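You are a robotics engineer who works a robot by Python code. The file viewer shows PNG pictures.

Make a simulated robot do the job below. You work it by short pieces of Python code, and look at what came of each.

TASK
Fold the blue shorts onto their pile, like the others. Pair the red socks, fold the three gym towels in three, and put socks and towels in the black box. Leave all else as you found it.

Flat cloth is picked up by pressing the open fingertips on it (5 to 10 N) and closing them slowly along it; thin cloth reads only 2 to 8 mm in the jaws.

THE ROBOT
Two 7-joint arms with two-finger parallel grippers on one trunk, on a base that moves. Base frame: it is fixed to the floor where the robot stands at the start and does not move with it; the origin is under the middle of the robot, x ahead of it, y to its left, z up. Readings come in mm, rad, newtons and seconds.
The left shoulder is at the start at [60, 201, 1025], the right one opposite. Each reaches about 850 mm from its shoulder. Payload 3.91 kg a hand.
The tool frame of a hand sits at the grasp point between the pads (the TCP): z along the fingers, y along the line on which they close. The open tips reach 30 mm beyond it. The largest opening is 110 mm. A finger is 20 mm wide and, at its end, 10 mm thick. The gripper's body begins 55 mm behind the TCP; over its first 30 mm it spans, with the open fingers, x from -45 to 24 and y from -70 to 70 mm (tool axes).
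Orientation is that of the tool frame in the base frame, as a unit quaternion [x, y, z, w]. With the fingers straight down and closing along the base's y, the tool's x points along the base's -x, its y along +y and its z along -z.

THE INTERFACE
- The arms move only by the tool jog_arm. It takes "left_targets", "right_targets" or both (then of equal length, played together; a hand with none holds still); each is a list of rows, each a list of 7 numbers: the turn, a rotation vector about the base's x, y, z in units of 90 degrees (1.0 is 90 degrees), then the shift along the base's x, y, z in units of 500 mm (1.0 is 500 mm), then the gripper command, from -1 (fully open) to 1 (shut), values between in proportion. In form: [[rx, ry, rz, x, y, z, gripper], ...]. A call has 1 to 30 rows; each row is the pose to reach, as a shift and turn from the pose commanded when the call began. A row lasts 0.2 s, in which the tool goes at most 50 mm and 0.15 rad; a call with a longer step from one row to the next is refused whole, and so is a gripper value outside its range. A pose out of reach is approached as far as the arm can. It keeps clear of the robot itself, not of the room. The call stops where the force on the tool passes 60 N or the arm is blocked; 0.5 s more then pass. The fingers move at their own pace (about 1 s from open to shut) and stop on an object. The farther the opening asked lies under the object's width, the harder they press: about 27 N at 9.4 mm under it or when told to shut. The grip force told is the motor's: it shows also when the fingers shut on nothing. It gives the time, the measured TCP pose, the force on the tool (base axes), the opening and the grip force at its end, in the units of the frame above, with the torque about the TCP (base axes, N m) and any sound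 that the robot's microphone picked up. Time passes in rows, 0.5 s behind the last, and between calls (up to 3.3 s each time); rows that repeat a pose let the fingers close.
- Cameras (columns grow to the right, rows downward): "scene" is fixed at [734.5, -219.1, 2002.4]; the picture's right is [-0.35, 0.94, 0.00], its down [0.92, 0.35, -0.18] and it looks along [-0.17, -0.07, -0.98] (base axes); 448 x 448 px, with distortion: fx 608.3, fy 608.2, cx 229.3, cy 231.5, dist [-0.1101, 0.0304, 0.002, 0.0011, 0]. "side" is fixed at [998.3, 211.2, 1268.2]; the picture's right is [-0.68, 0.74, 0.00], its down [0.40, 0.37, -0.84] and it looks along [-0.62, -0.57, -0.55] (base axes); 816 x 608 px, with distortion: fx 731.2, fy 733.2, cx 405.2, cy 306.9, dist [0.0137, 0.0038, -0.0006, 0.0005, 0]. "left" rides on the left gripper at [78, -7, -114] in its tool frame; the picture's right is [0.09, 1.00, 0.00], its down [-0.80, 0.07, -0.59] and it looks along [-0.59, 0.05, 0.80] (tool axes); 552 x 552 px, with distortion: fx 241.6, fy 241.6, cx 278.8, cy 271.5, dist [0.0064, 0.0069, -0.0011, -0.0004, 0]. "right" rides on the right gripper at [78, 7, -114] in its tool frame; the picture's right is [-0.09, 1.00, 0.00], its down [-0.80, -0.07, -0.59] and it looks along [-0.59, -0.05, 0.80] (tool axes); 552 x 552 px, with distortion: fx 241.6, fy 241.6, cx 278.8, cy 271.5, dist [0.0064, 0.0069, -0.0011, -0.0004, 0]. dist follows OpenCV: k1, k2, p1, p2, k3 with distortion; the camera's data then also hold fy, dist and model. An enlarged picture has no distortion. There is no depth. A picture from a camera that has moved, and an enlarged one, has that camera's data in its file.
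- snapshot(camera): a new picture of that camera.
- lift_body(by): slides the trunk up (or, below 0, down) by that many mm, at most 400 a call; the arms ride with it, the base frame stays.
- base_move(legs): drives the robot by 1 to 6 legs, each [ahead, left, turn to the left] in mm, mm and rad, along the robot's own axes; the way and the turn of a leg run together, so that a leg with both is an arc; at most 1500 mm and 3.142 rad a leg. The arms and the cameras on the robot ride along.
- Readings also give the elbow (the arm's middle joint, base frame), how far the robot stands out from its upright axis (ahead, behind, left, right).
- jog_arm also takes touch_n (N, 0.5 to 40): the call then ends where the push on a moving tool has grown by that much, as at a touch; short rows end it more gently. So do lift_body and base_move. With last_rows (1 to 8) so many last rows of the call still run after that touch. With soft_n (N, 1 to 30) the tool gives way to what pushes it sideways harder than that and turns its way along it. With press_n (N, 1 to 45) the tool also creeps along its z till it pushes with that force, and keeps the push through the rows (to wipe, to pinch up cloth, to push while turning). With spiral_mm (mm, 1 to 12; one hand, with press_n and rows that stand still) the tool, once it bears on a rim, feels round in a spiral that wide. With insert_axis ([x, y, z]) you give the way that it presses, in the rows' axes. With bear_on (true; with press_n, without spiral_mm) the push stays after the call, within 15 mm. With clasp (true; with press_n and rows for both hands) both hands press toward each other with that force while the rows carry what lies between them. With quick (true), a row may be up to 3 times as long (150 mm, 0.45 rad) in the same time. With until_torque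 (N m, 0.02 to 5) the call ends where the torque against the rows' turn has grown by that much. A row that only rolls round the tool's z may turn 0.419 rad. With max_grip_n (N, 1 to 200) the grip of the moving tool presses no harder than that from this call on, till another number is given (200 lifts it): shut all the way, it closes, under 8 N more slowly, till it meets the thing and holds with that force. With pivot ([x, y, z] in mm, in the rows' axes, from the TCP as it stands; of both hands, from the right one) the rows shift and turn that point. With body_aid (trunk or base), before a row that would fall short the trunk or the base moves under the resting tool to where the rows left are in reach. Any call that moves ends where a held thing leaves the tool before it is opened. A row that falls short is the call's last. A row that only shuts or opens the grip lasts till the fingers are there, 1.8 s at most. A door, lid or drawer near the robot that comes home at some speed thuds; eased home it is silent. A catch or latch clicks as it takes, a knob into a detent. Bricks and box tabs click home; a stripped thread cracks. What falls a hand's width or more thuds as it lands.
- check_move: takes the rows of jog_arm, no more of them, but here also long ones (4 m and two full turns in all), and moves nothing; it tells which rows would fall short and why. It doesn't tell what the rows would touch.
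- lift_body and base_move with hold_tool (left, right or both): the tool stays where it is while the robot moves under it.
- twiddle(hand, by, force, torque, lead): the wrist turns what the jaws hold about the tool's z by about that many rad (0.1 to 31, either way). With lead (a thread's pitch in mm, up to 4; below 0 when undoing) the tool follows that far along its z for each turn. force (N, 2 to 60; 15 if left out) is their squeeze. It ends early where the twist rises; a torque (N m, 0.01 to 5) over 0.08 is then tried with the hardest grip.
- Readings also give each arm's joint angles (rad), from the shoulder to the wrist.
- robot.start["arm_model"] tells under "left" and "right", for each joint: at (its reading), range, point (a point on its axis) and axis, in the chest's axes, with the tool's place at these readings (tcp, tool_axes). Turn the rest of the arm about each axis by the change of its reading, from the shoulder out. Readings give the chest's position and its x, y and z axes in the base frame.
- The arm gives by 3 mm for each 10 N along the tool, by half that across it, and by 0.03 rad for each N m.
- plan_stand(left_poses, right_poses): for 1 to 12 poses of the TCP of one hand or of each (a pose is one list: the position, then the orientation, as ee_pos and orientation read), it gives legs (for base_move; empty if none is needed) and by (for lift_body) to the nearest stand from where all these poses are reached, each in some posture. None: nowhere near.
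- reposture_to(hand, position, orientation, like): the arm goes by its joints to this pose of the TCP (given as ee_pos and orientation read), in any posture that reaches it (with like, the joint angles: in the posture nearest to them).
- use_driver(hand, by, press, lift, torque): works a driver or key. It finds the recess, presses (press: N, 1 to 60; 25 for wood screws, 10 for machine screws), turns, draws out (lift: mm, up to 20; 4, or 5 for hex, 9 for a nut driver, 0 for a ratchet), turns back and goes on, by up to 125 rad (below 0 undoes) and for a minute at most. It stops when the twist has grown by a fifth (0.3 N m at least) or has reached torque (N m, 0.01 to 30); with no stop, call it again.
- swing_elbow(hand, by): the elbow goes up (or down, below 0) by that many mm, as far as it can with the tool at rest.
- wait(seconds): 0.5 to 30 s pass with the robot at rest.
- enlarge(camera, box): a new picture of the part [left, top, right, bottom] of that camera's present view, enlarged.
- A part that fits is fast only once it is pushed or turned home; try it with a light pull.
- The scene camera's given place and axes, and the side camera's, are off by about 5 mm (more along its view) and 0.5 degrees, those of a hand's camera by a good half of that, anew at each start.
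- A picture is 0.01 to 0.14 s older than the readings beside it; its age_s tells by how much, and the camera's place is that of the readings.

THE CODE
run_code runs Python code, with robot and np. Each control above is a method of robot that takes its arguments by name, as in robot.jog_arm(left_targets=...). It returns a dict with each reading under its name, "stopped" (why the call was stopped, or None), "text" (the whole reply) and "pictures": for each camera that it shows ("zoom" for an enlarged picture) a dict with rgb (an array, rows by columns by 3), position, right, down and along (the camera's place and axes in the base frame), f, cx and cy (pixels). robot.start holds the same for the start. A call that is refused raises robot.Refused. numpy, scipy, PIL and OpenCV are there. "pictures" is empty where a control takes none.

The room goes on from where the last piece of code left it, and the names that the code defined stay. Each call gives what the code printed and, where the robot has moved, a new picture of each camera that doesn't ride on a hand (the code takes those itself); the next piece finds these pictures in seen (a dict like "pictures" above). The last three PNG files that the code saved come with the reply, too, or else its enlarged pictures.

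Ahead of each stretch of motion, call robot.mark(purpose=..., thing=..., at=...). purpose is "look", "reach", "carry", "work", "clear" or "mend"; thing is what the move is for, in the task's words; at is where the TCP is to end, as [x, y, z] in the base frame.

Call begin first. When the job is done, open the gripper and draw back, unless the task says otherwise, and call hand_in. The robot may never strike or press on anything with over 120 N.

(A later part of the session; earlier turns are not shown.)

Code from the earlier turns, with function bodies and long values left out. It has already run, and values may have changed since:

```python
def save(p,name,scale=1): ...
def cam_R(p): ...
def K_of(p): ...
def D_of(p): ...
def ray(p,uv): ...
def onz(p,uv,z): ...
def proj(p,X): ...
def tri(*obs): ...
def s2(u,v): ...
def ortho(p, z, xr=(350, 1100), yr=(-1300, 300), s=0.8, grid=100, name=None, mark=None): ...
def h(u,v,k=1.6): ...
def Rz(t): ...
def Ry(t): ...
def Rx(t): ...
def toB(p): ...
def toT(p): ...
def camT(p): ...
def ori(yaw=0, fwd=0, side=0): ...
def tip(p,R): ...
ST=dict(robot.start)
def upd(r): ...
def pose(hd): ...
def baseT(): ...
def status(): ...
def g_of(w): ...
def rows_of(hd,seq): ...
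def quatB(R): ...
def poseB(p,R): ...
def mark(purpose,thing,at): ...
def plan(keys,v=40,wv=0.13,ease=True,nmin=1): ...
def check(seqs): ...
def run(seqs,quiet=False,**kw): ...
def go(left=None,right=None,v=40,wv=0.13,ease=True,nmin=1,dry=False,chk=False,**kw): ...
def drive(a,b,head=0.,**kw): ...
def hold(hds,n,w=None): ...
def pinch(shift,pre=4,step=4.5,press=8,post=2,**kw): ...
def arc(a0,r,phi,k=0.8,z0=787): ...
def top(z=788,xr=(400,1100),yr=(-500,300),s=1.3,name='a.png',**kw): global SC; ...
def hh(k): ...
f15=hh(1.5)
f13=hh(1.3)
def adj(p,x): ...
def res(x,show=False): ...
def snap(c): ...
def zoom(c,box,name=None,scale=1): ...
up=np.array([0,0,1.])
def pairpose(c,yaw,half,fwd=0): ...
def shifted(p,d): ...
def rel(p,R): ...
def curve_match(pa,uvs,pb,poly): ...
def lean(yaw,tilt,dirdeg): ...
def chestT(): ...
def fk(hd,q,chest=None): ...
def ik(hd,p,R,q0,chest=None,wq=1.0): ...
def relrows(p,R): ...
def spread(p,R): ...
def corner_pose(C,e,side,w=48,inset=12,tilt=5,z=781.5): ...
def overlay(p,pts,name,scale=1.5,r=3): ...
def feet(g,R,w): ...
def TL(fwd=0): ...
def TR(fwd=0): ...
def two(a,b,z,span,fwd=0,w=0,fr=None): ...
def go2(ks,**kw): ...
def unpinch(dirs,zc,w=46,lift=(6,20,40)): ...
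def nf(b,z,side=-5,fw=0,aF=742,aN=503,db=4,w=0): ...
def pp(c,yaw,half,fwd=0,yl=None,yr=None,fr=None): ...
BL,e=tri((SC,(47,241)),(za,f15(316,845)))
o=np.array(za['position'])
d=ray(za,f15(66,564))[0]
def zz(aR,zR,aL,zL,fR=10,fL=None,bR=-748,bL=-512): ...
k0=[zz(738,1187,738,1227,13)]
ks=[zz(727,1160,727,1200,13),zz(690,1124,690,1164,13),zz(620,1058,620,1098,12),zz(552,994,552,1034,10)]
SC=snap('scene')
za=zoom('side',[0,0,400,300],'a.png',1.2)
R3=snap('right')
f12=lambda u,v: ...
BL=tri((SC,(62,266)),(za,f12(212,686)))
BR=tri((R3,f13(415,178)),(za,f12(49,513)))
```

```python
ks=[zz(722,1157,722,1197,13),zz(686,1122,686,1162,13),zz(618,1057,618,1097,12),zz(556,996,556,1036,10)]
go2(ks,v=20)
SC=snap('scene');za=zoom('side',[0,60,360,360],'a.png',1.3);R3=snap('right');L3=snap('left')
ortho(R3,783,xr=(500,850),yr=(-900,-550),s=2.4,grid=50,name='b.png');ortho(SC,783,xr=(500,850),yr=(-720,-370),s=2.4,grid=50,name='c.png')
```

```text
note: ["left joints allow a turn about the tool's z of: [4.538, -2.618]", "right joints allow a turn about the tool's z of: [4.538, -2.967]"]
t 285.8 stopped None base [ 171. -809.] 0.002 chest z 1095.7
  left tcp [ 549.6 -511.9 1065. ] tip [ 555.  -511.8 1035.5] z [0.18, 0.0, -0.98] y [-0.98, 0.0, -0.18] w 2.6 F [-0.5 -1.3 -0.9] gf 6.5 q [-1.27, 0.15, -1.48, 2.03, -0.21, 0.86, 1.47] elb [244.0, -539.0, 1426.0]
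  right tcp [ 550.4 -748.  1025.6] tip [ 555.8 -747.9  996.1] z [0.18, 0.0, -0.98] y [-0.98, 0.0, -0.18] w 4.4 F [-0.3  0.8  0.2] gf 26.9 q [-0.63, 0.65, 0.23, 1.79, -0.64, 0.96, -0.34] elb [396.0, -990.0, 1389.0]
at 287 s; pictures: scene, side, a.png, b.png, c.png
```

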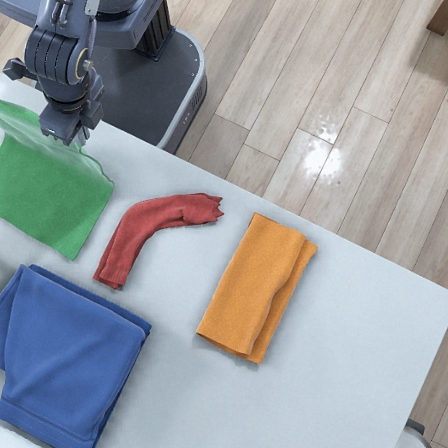

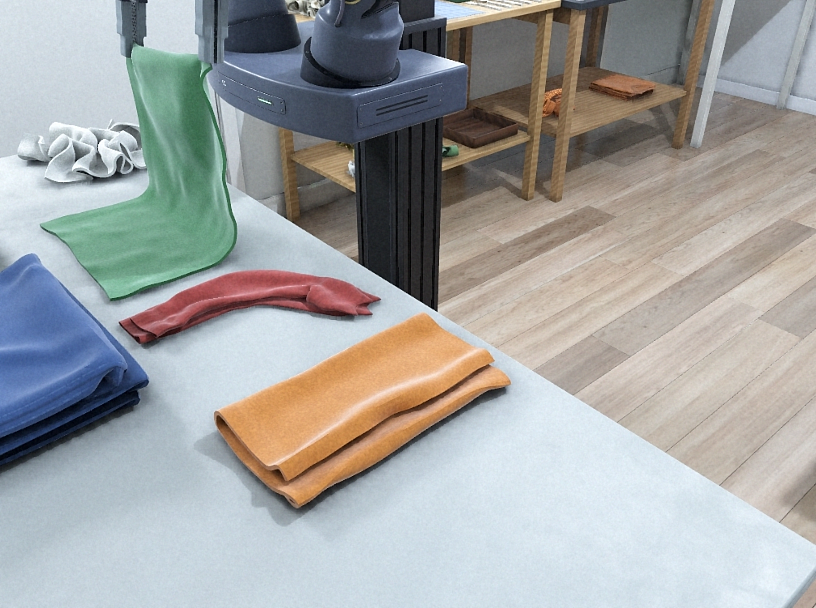

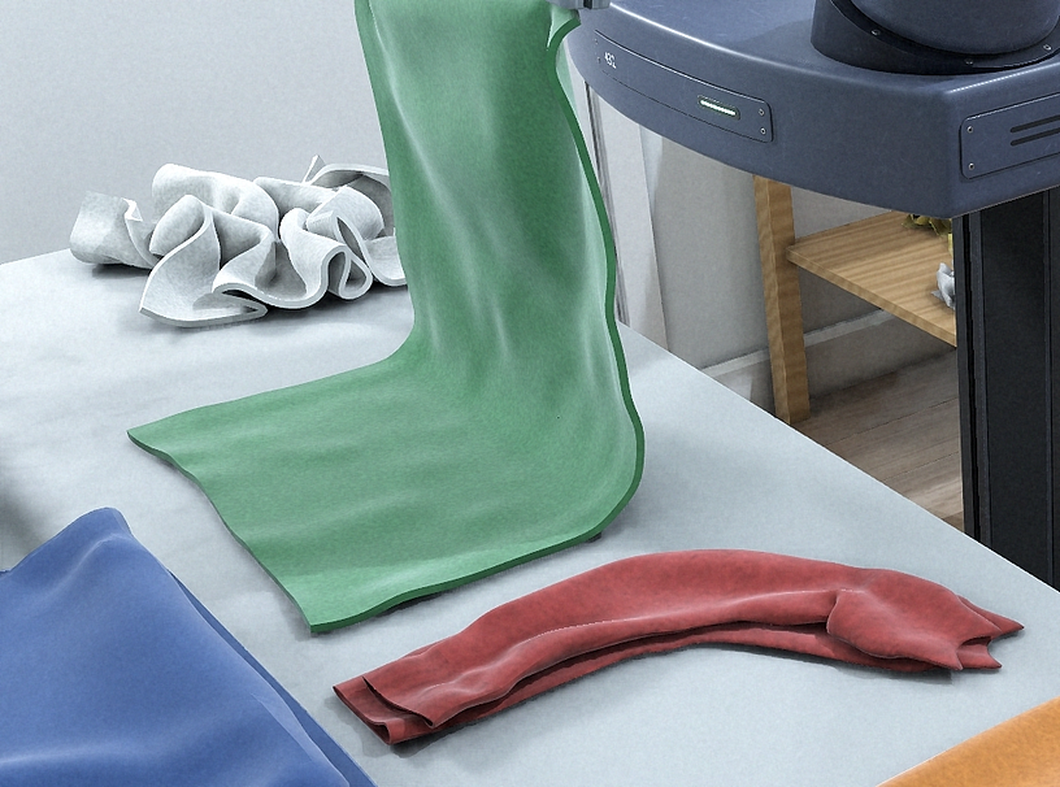

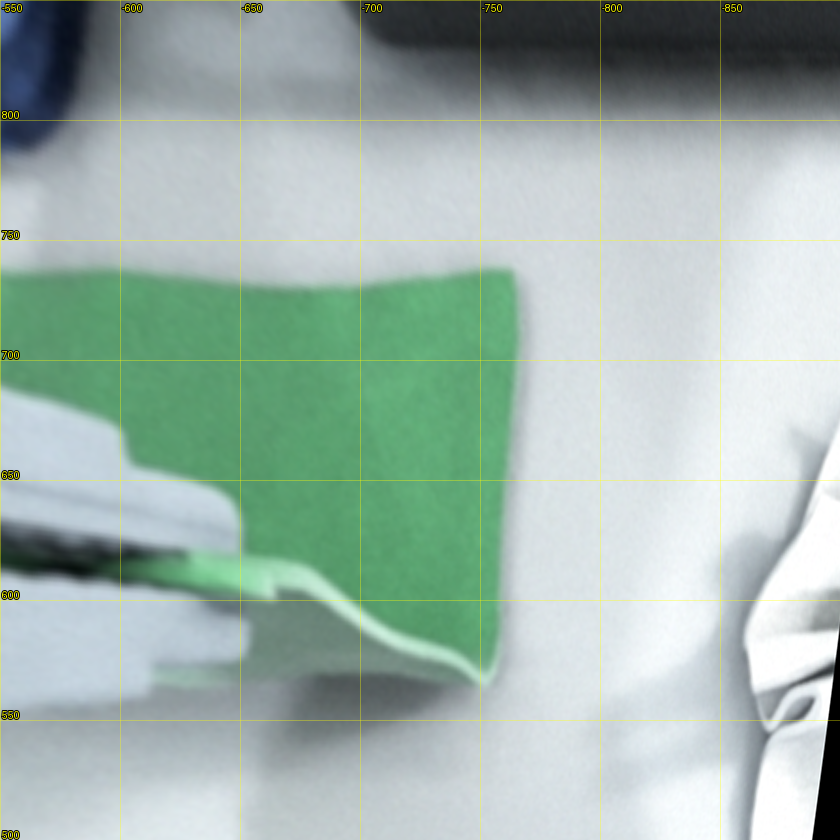

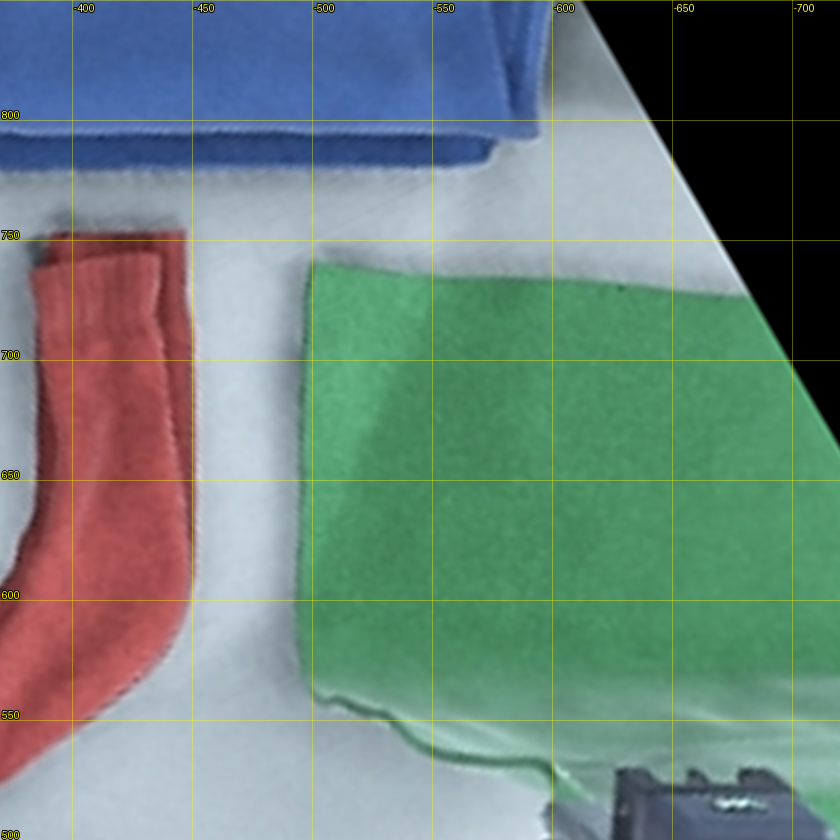

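```python
ks=[zz(578,1004,580,1044,6),zz(612,1000,618,1040,3),zz(669,953,680,991,0),zz(724,906,742,942,0),zz(768,906,790,940,0)]
q=go2(ks+[zz(780,906,803,940,0)],dry=True)
go2(ks,v=18)
SC=snap('scene');za=zoom('side',[0,60,360,360],'a.png',1.3);R3=snap('right');L3=snap('left')
ortho(R3,790,xr=(520,850),yr=(-900,-550),s=2.4,grid=50,name='b.png');ortho(SC,790,xr=(520,850),yr=(-720,-370),s=2.4,grid=50,name='c.png')
```

```text
check 9 rows: every row is in reach
  note: ["left joints allow a turn about the tool's z of: [4.712, -1.92]", "right joints allow a turn about the tool's z of: [4.189, -2.269]"]
t 290.5 stopped None base [ 171. -809.] 0.002 chest z 1095.7
  left tcp [ 790.  -512.4  969.6] tip [ 790.  -512.5  939.6] z [0.0, -0.0, -1.0] y [-1.0, 0.0, -0.0] w 2.6 F [-0.7 -1.6 -0.8] gf 6.6 q [-0.24, 1.03, -0.82, 1.0, 0.36, 1.22, 1.22] elb [511.0, -613.0, 1283.0]
  right tcp [ 767.5 -748.2  936.1] tip [ 767.6 -748.1  906.1] z [0.0, 0.0, -1.0] y [-1.0, 0.0, -0.0] w 4.4 F [-0.1  1.1  0.3] gf 26.4 q [-0.38, 1.27, 0.22, 0.81, -0.55, 1.28, -0.89] elb [529.0, -936.0, 1231.0]
at 291 s; pictures: scene, side, a.png, b.png, c.png
```

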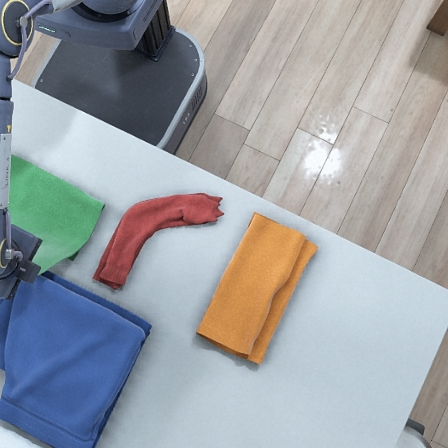

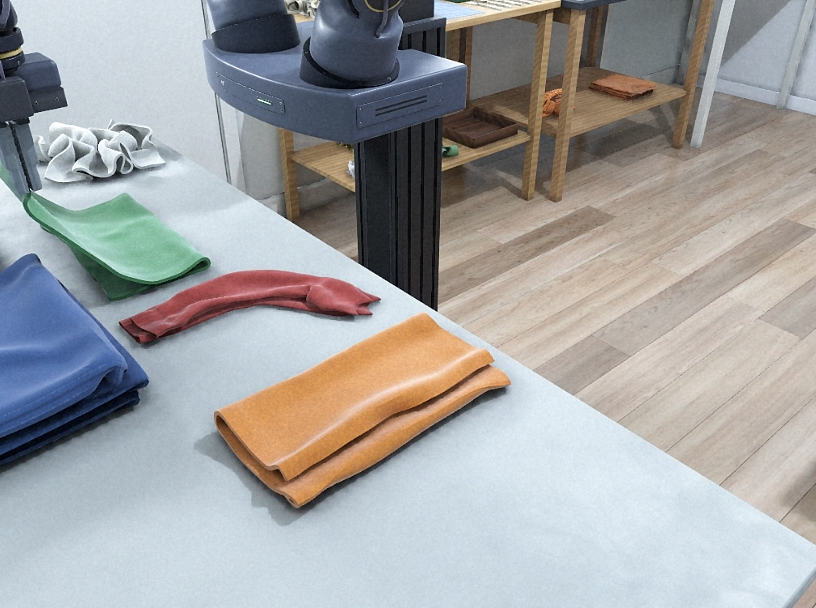

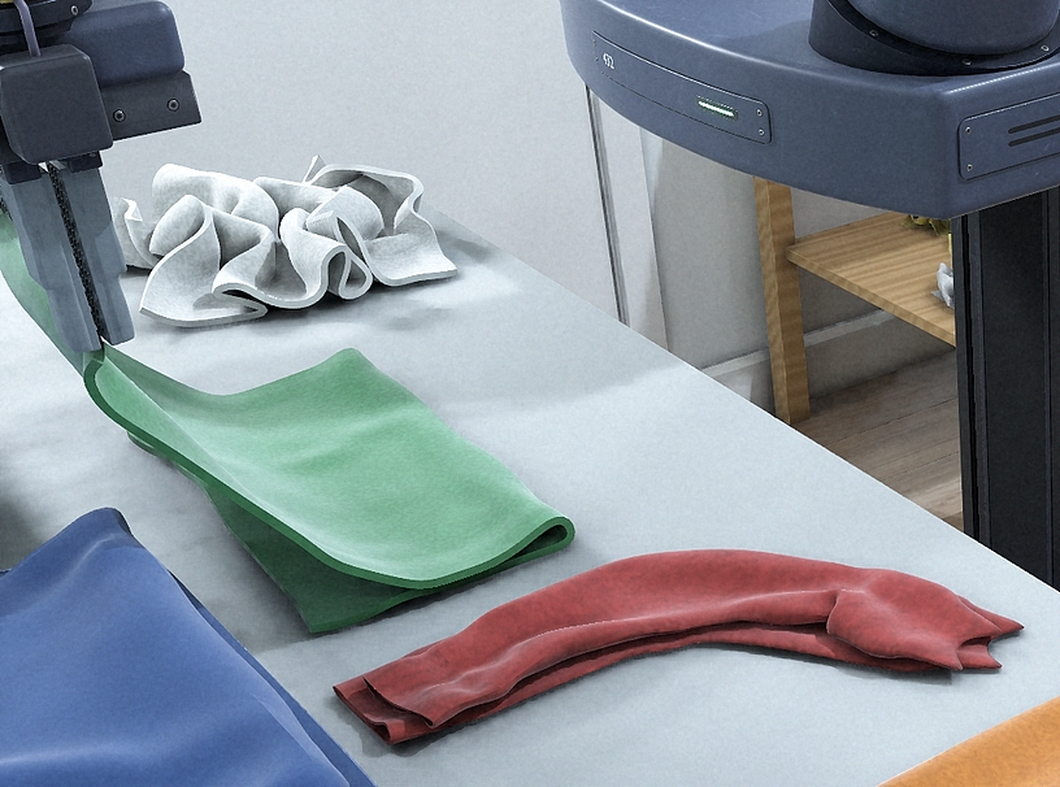

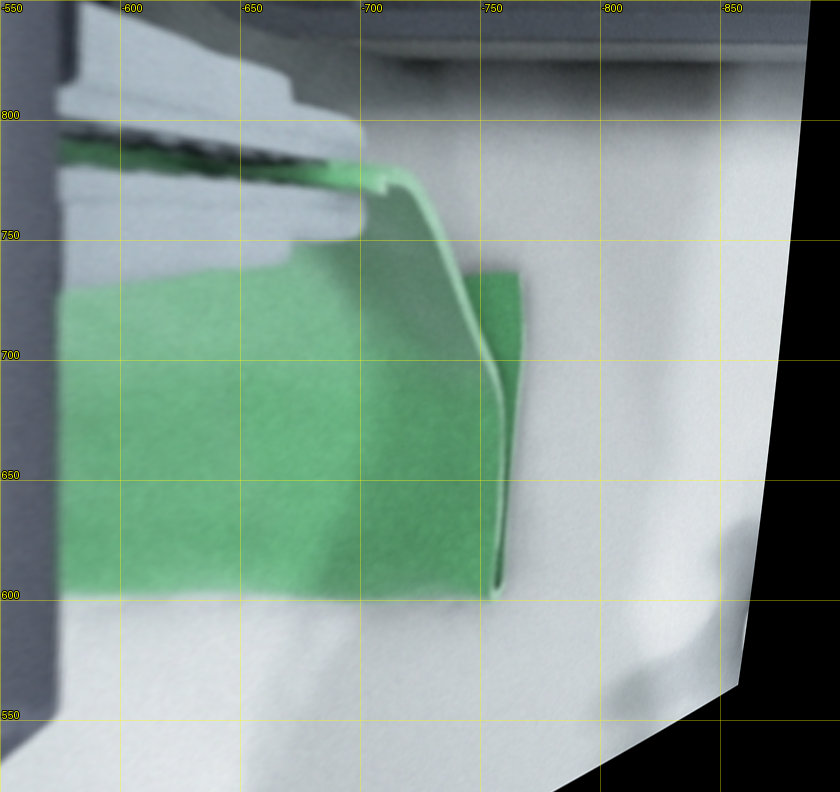

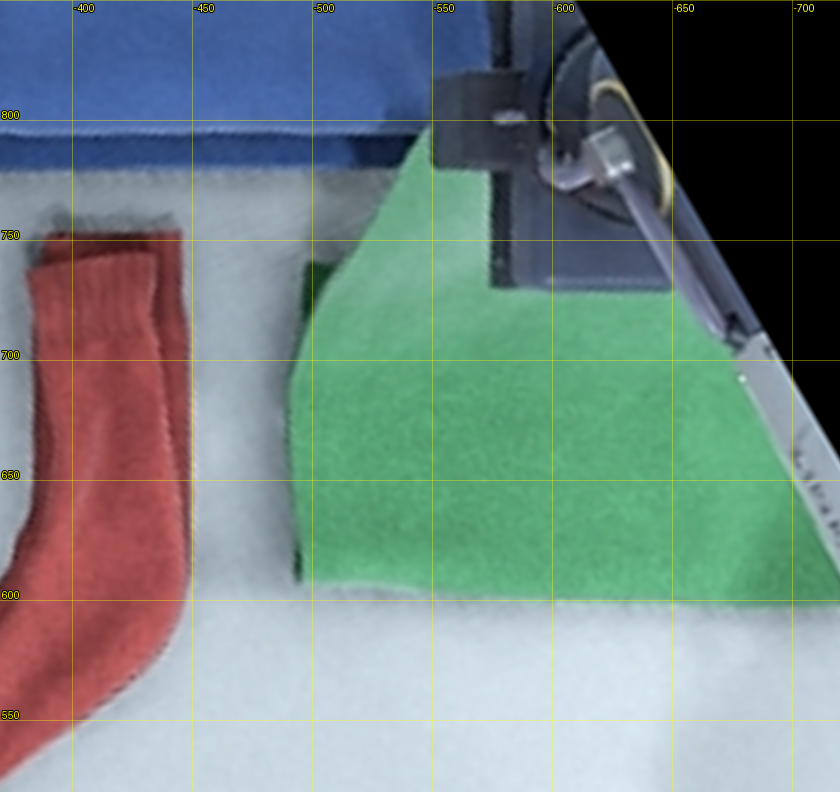

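```python
ks=[zz(746,881,762,917,0),zz(717,866,716,904,2,4),zz(675,836,657,868,6,12),zz(648,805,617,820,8,20)]
mark('work','gym towels',ks[-1][1][0])
go2(ks,v=13)
SC=snap('scene');za=zoom('side',[0,100,300,350],'a.png',1.3);R3=snap('right');L3=snap('left')
ortho(R3,792,xr=(540,800),yr=(-850,-650),s=3,grid=50,name='b.png');ortho(SC,792,xr=(520,850),yr=(-720,-370),s=2.4,grid=50,name='c.png')
```

```text
note: ["left joints allow a turn about the tool's z of: [5.934, -3.316]", "right joints allow a turn about the tool's z of: [4.712, -2.793]"]
t 294.9 stopped None base [ 171. -809.] 0.002 chest z 1095.8
  left tcp [ 607.3 -512.1  849.5] tip [ 617.4 -512.   821.3] z [0.34, 0.0, -0.94] y [-0.94, 0.0, -0.34] w 2.6 F [-0.9 -0.8 -0.3] gf 5.7 q [0.08, 0.67, -0.32, 2.1, 0.52, -0.05, 0.7] elb [438.0, -503.0, 1340.0]
  right tcp [ 643.6 -747.8  834.3] tip [ 647.5 -747.8  804.6] z [0.13, -0.0, -0.99] y [-0.99, -0.01, -0.13] w 4.4 F [-0.1  0.3  0.3] gf 27.2 q [-0.5, 1.16, 0.04, 1.53, -0.72, 0.65, -0.45] elb [500.0, -918.0, 1275.0]
at 295 s; pictures: scene, side, a.png, b.png, c.png
```

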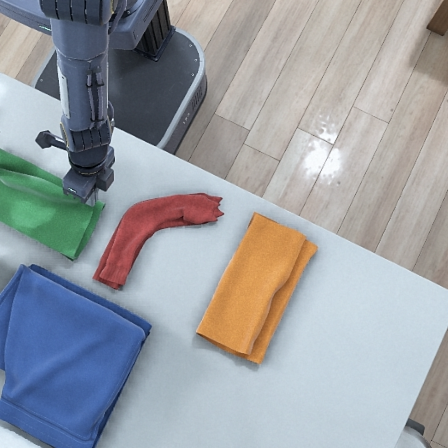

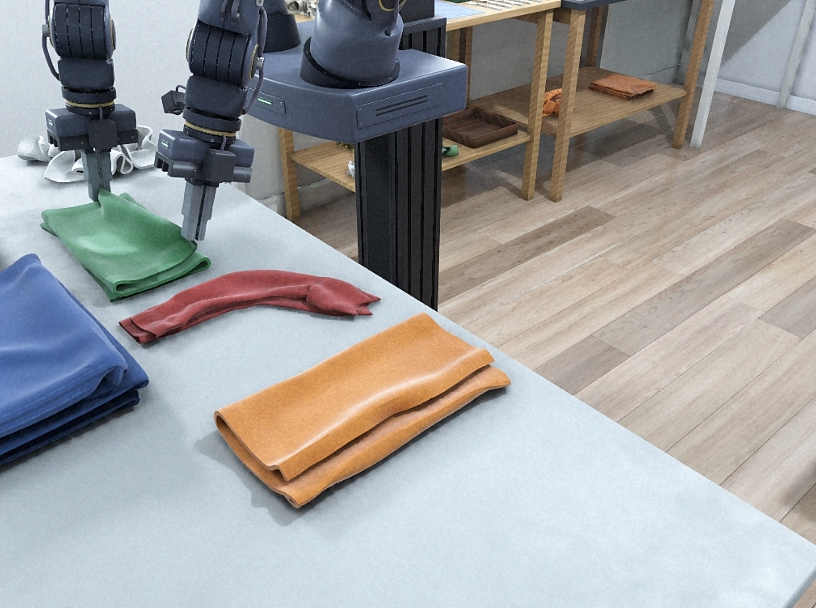

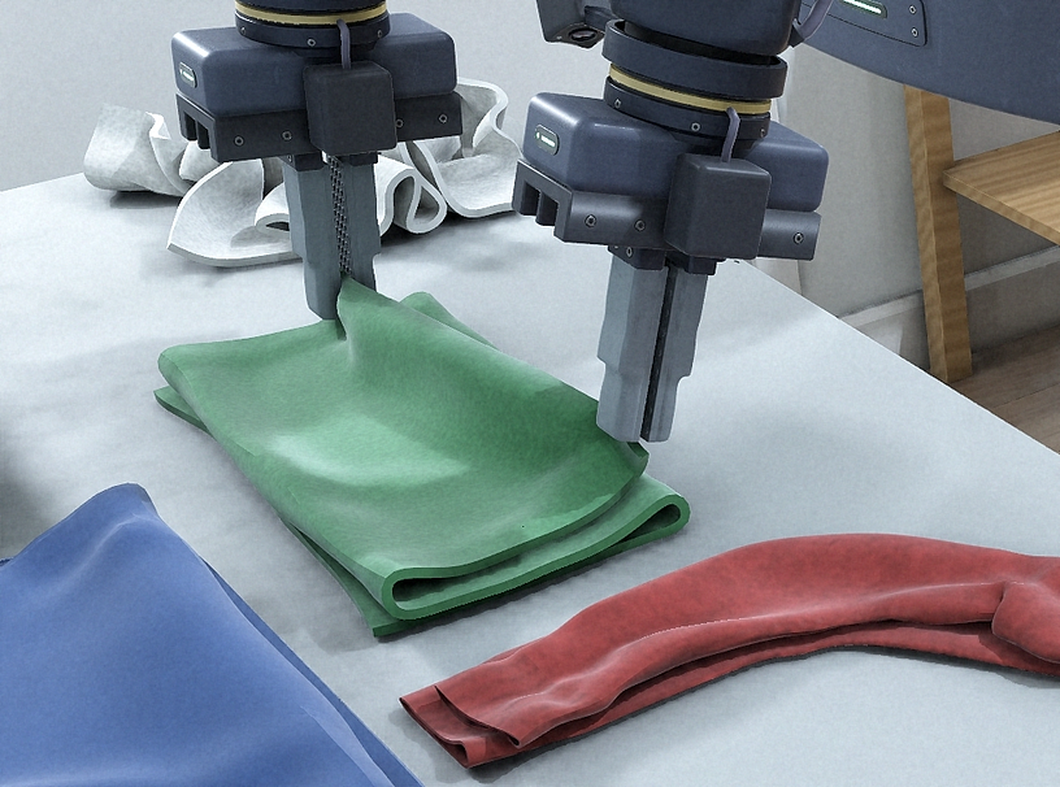

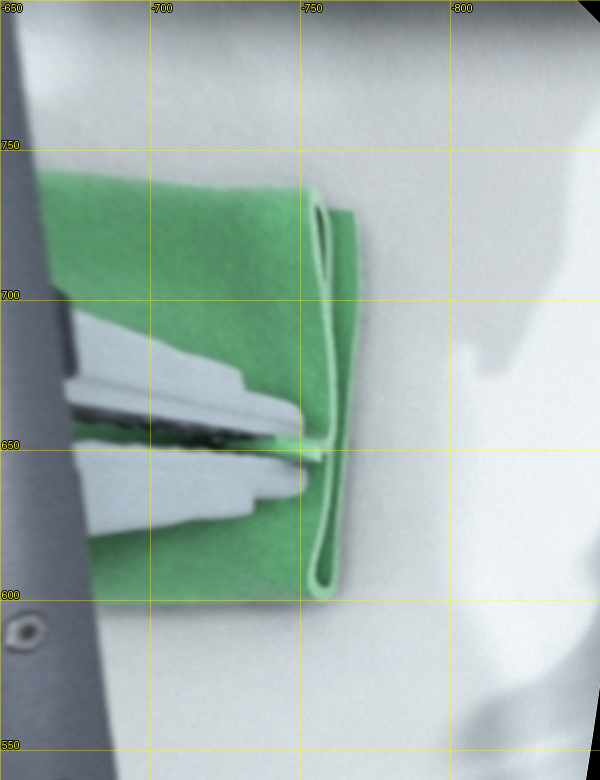

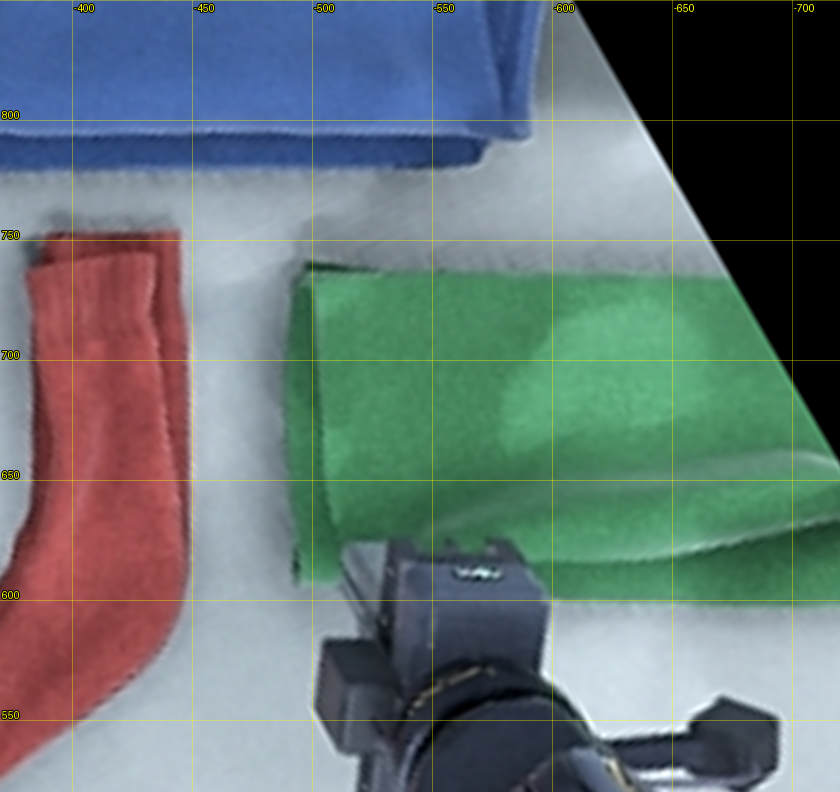

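```python
go2([zz(643,797,611,804,8,22)],v=8,quiet=True)
mark('clear','gym towels',[590,-748,880])
seqs={}
for hd,sw,zs in(('left',6,6),('right',30,4)):
    p,R=pose(hd);d=np.array([-1.,0,0]);w=44 if hd=='right' else 30;w0=ST[hd+'_width'];l=[]
    for i in range(1,6):
        wi=w0+(w-w0)*min(1,i/4)
        l.append((p+d*((w-w0)/2*max(0,i-1)/4+0.0)+up*0.3*i,R,max(wi,14)))
    e=l[-1][0]
    l+=[(e+d*sw*f+up*zs*f,R,w) for f in(0.2,0.5,0.8,1)]
    e=l[-1][0]
    l+=[(e+d*x+up*z,R,w) for x,z in((4,8),(7,25),(9,50),(10,70))]
    seqs[hd]=l
run(seqs)
SC=snap('scene');za=zoom('side',[0,100,300,350],'a.png',1.3);R3=snap('right');L3=snap('left')
ortho(L3,793,xr=(520,850),yr=(-820,-470),s=2.4,grid=50,name='b.png');save(R3,'c.png',1.6)
```

```text
note: ["left joints allow a turn about the tool's z of: [5.76, -4.014]", "right joints allow a turn about the tool's z of: [4.712, -2.793]"]
  note: ["left joints allow a turn about the tool's z of: [6.283, -4.538]", "right joints allow a turn about the tool's z of: [4.712, -2.967]"]
t 299.6 stopped None base [ 171. -809.] 0.002 chest z 1095.7
  left tcp [ 569.8 -511.6  908.8] tip [ 581.1 -511.7  881. ] z [0.37, -0.0, -0.93] y [-0.93, -0.0, -0.37] w 29.6 F [-1.  -0.8 -0.5] gf 0.0 q [-0.08, 0.44, -0.48, 2.26, 0.55, 0.02, 0.65] elb [372.0, -514.0, 1388.0]
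  right tcp [ 579.3 -748.6  903. ] tip [ 583.5 -748.5  873.3] z [0.14, 0.0, -0.99] y [-0.99, 0.01, -0.14] w 43.7 F [-0.1 -0.3  0. ] gf 0.0 q [-0.62, 0.93, 0.05, 1.77, -0.68, 0.67, -0.34] elb [449.0, -932.0, 1340.0]
at 300 s; pictures: scene, side, a.png, b.png, c.png
```

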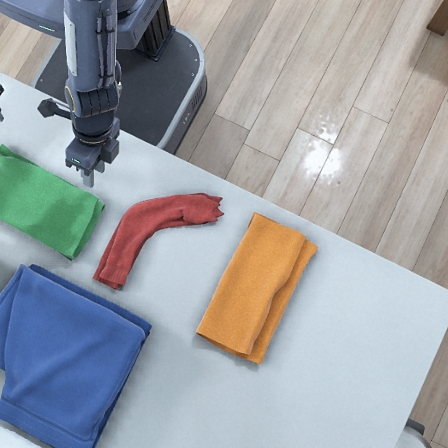

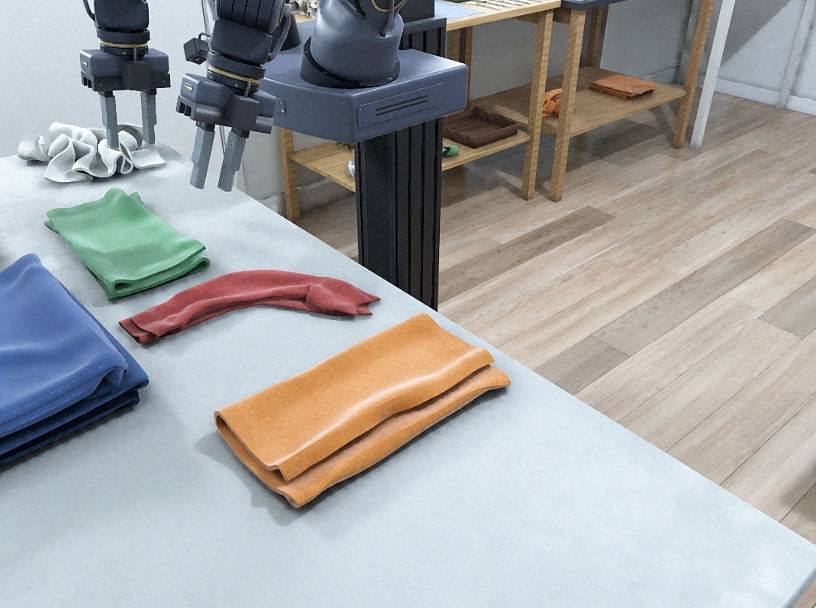

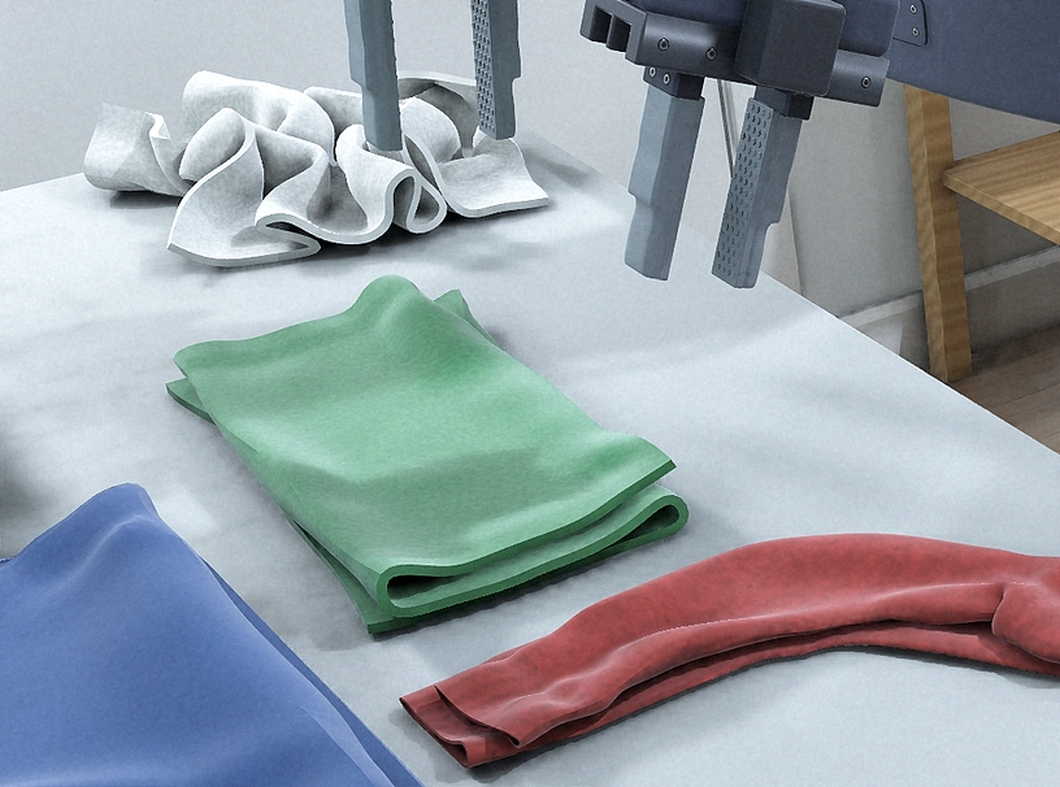

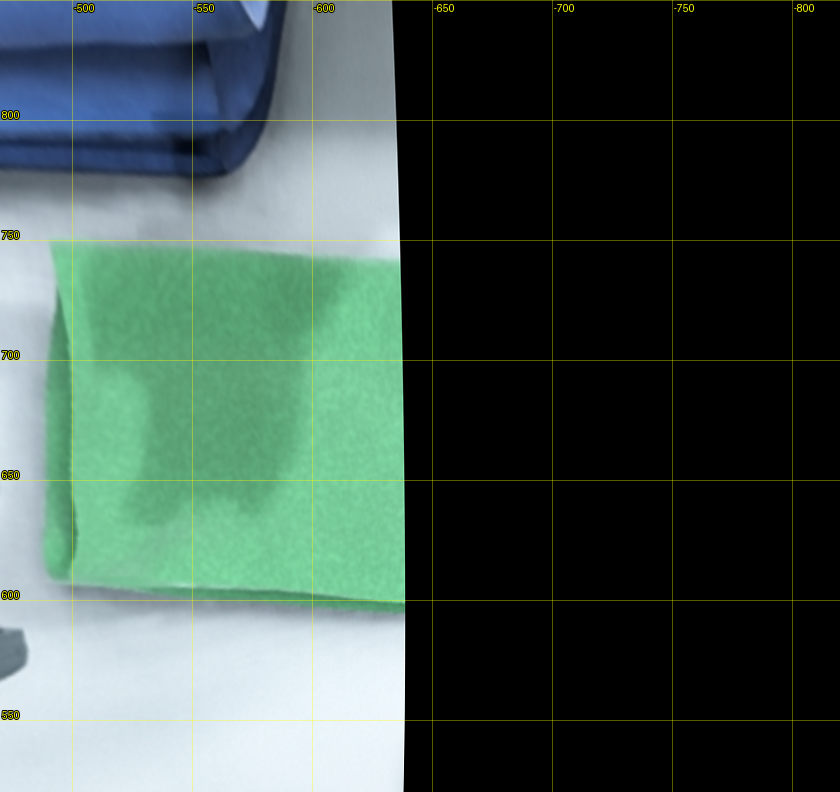

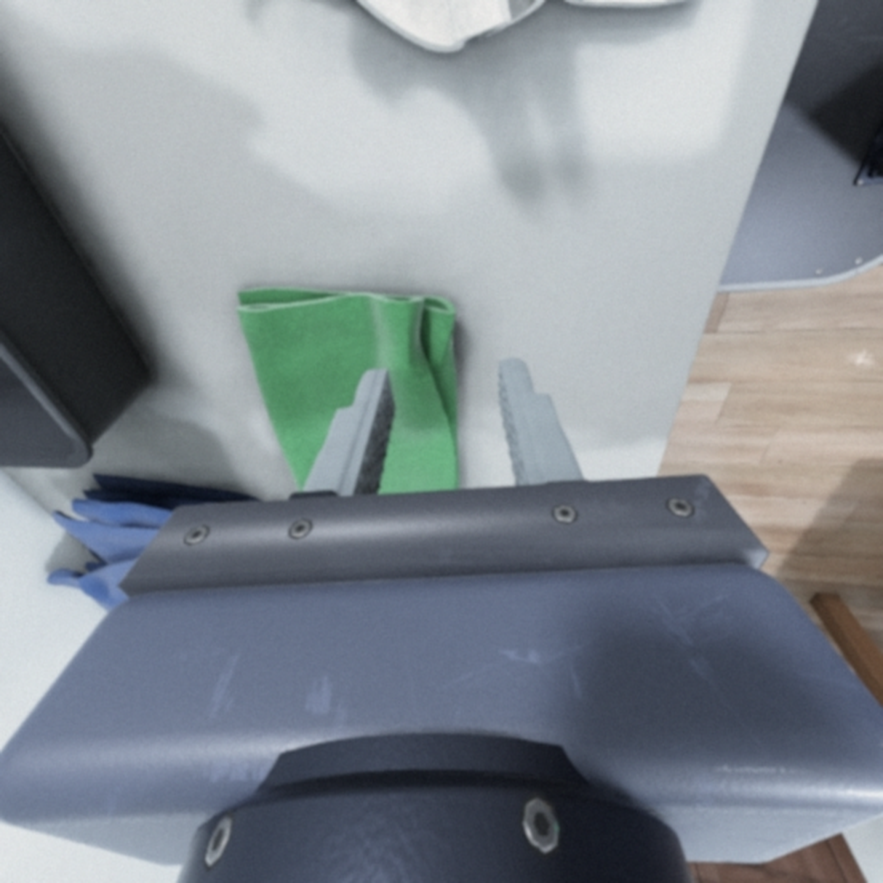

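```python
R9=ori(90,0)
kl=[(tip([565,-620,945],R9),ori(90,10),44),(tip([545,-815,950],R9),R9,46)]
kr=[(tip([565,-850,945],R9),ori(90,4),44),(tip([545,-1040,950],R9),R9,46)]
q=go(left=kl,right=kr,dry=True)
mark('reach','gym towels',kl[-1][0])
go(left=kl,right=kr,v=35)
L4=snap('left');R4=snap('right');save(L4,'a.png',1.6);save(R4,'b.png',1.6)
zs=zoom('side',[10,105,180,200],'c.png',1.4)
```

```text
check 10 rows: every row is in reach
  note: ["left joints allow a turn about the tool's z of: [5.934, -1.745]", "right joints allow a turn about the tool's z of: [5.061, -1.92]"]
t 302.8 stopped None base [ 171. -809.] 0.002 chest z 1095.9
  left tcp [ 545.4 -813.9  980.2] tip [ 545.5 -813.8  950.2] z [0.0, 0.0, -1.0] y [-1.0, -0.01, -0.0] w 44.8 F [-0.8 -0.5 -0.5] gf 0.1 q [-1.32, 0.94, -1.0, 1.87, 0.56, 0.92, 1.68] elb [296.0, -789.0, 1374.0]
  right tcp [  545.3 -1039.3   979.6] tip [  545.4 -1039.5   949.6] z [0.0, -0.0, -1.0] y [-1.0, -0.01, -0.0] w 46.6 F [-0.3  0.2  0.1] gf 0.1 q [0.03, 0.31, 0.06, 2.09, -0.52, 0.82, -1.18] elb [331.0, -1125.0, 1398.0]
at 303 s; pictures: scene, side, a.png, b.png, c.png
```

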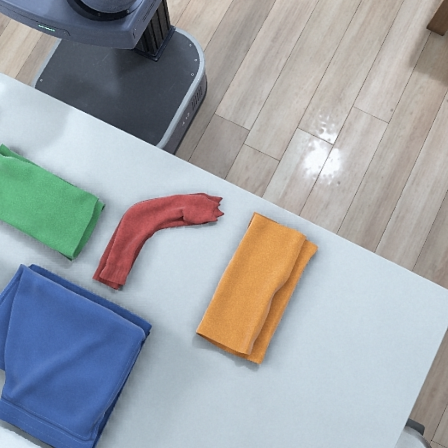

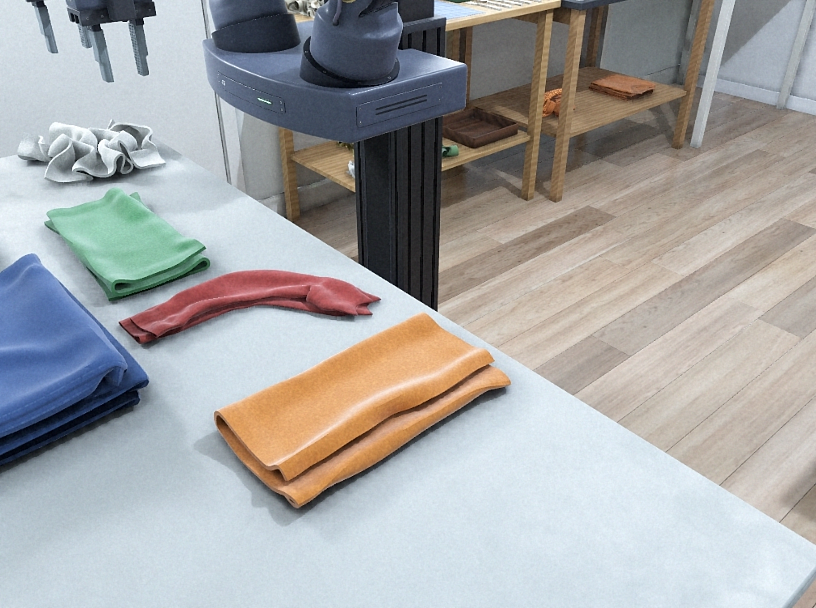

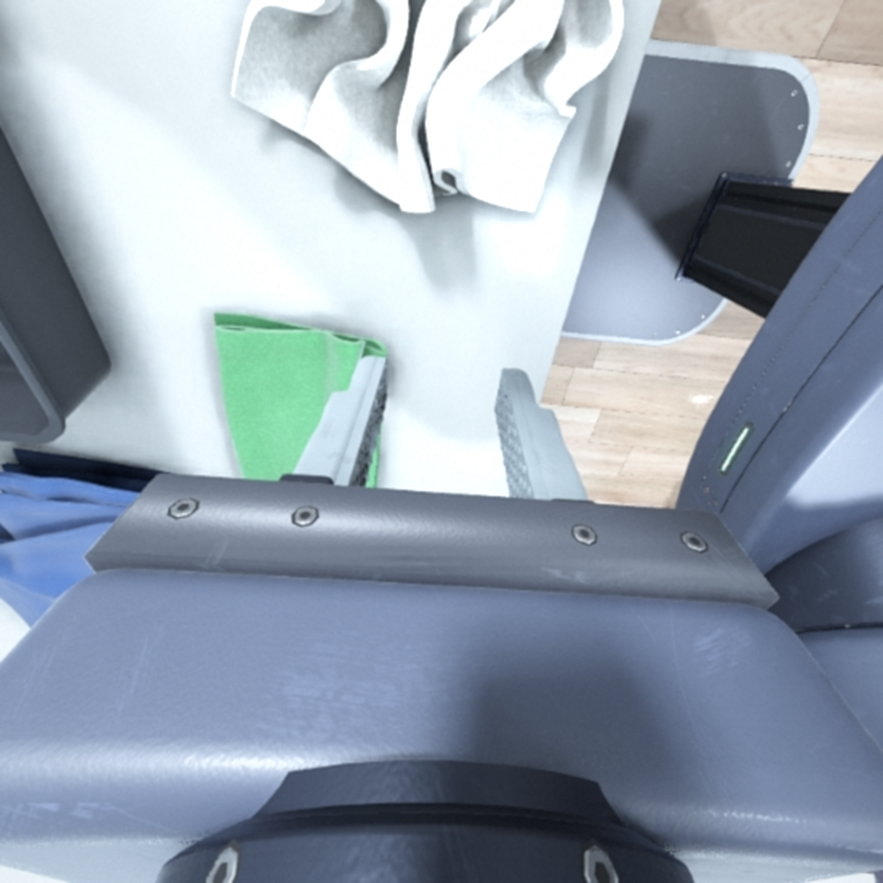

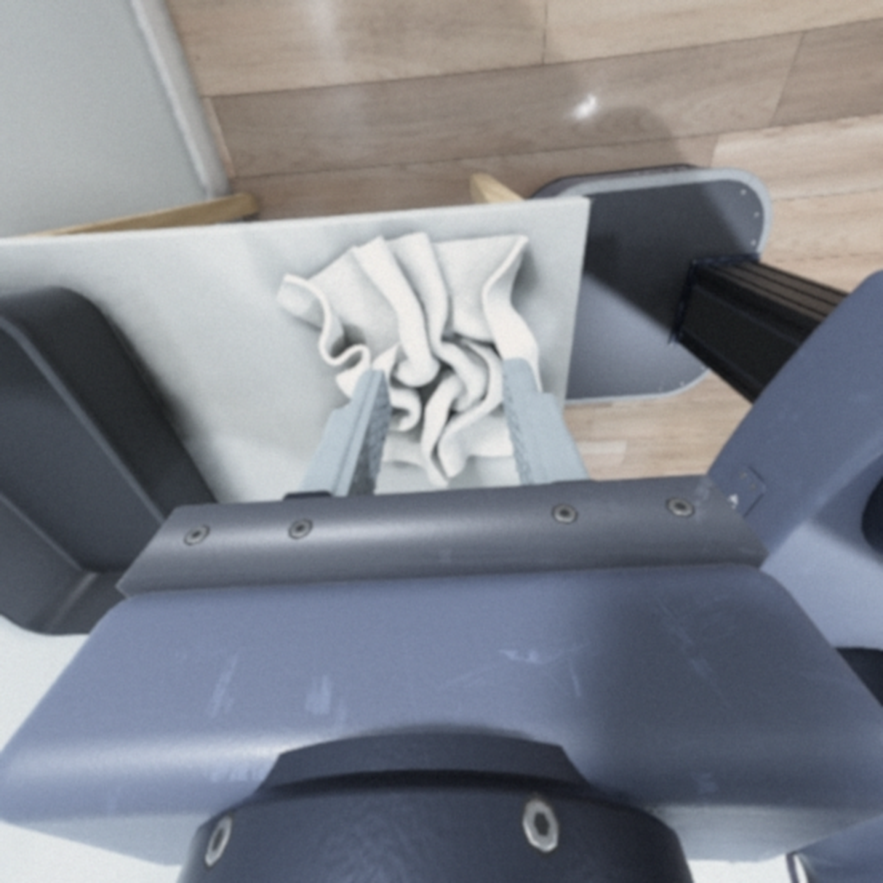

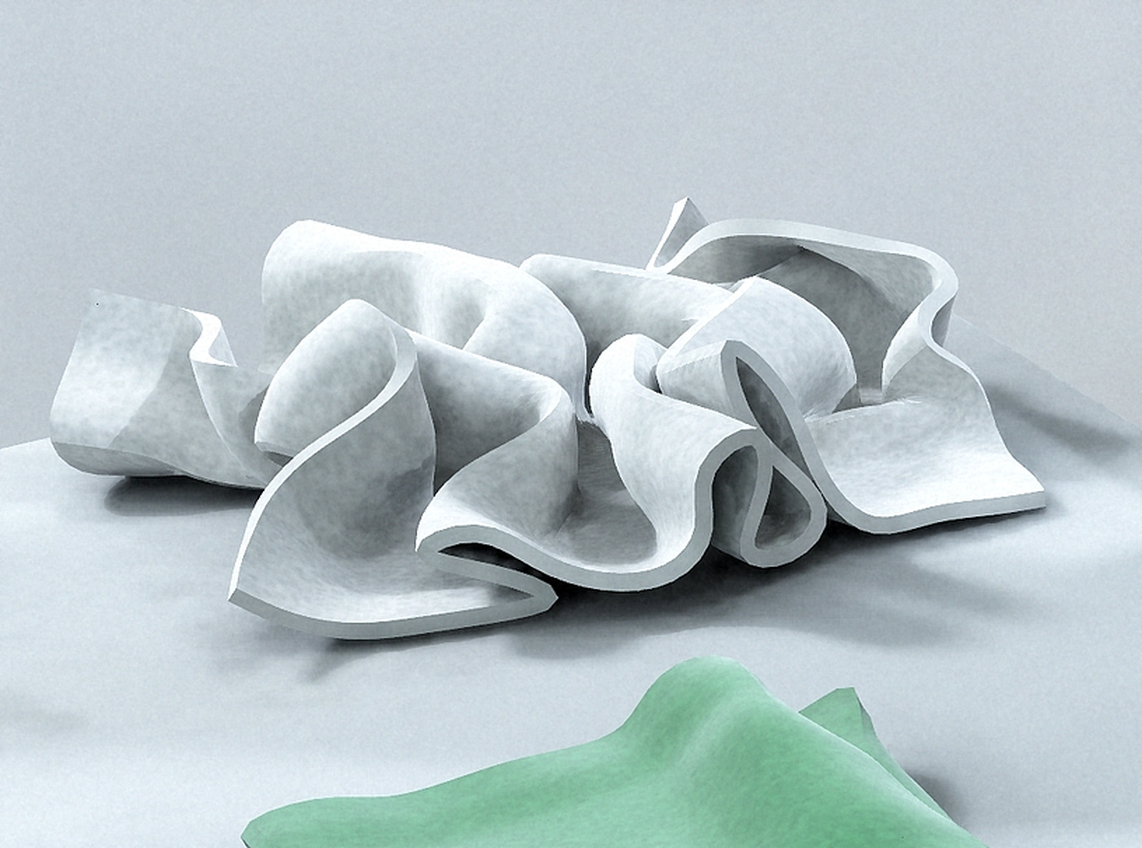

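```python
zr=zoom('right',[255,125,375,245],'a.png',1.7)
zl=zoom('left',[270,5,410,145],'b.png',1.7)
zr2=zoom('right',[160,120,360,320],'c.png',1.7)
```

```text
at 303 s; pictures: a.png, b.png, c.png
```

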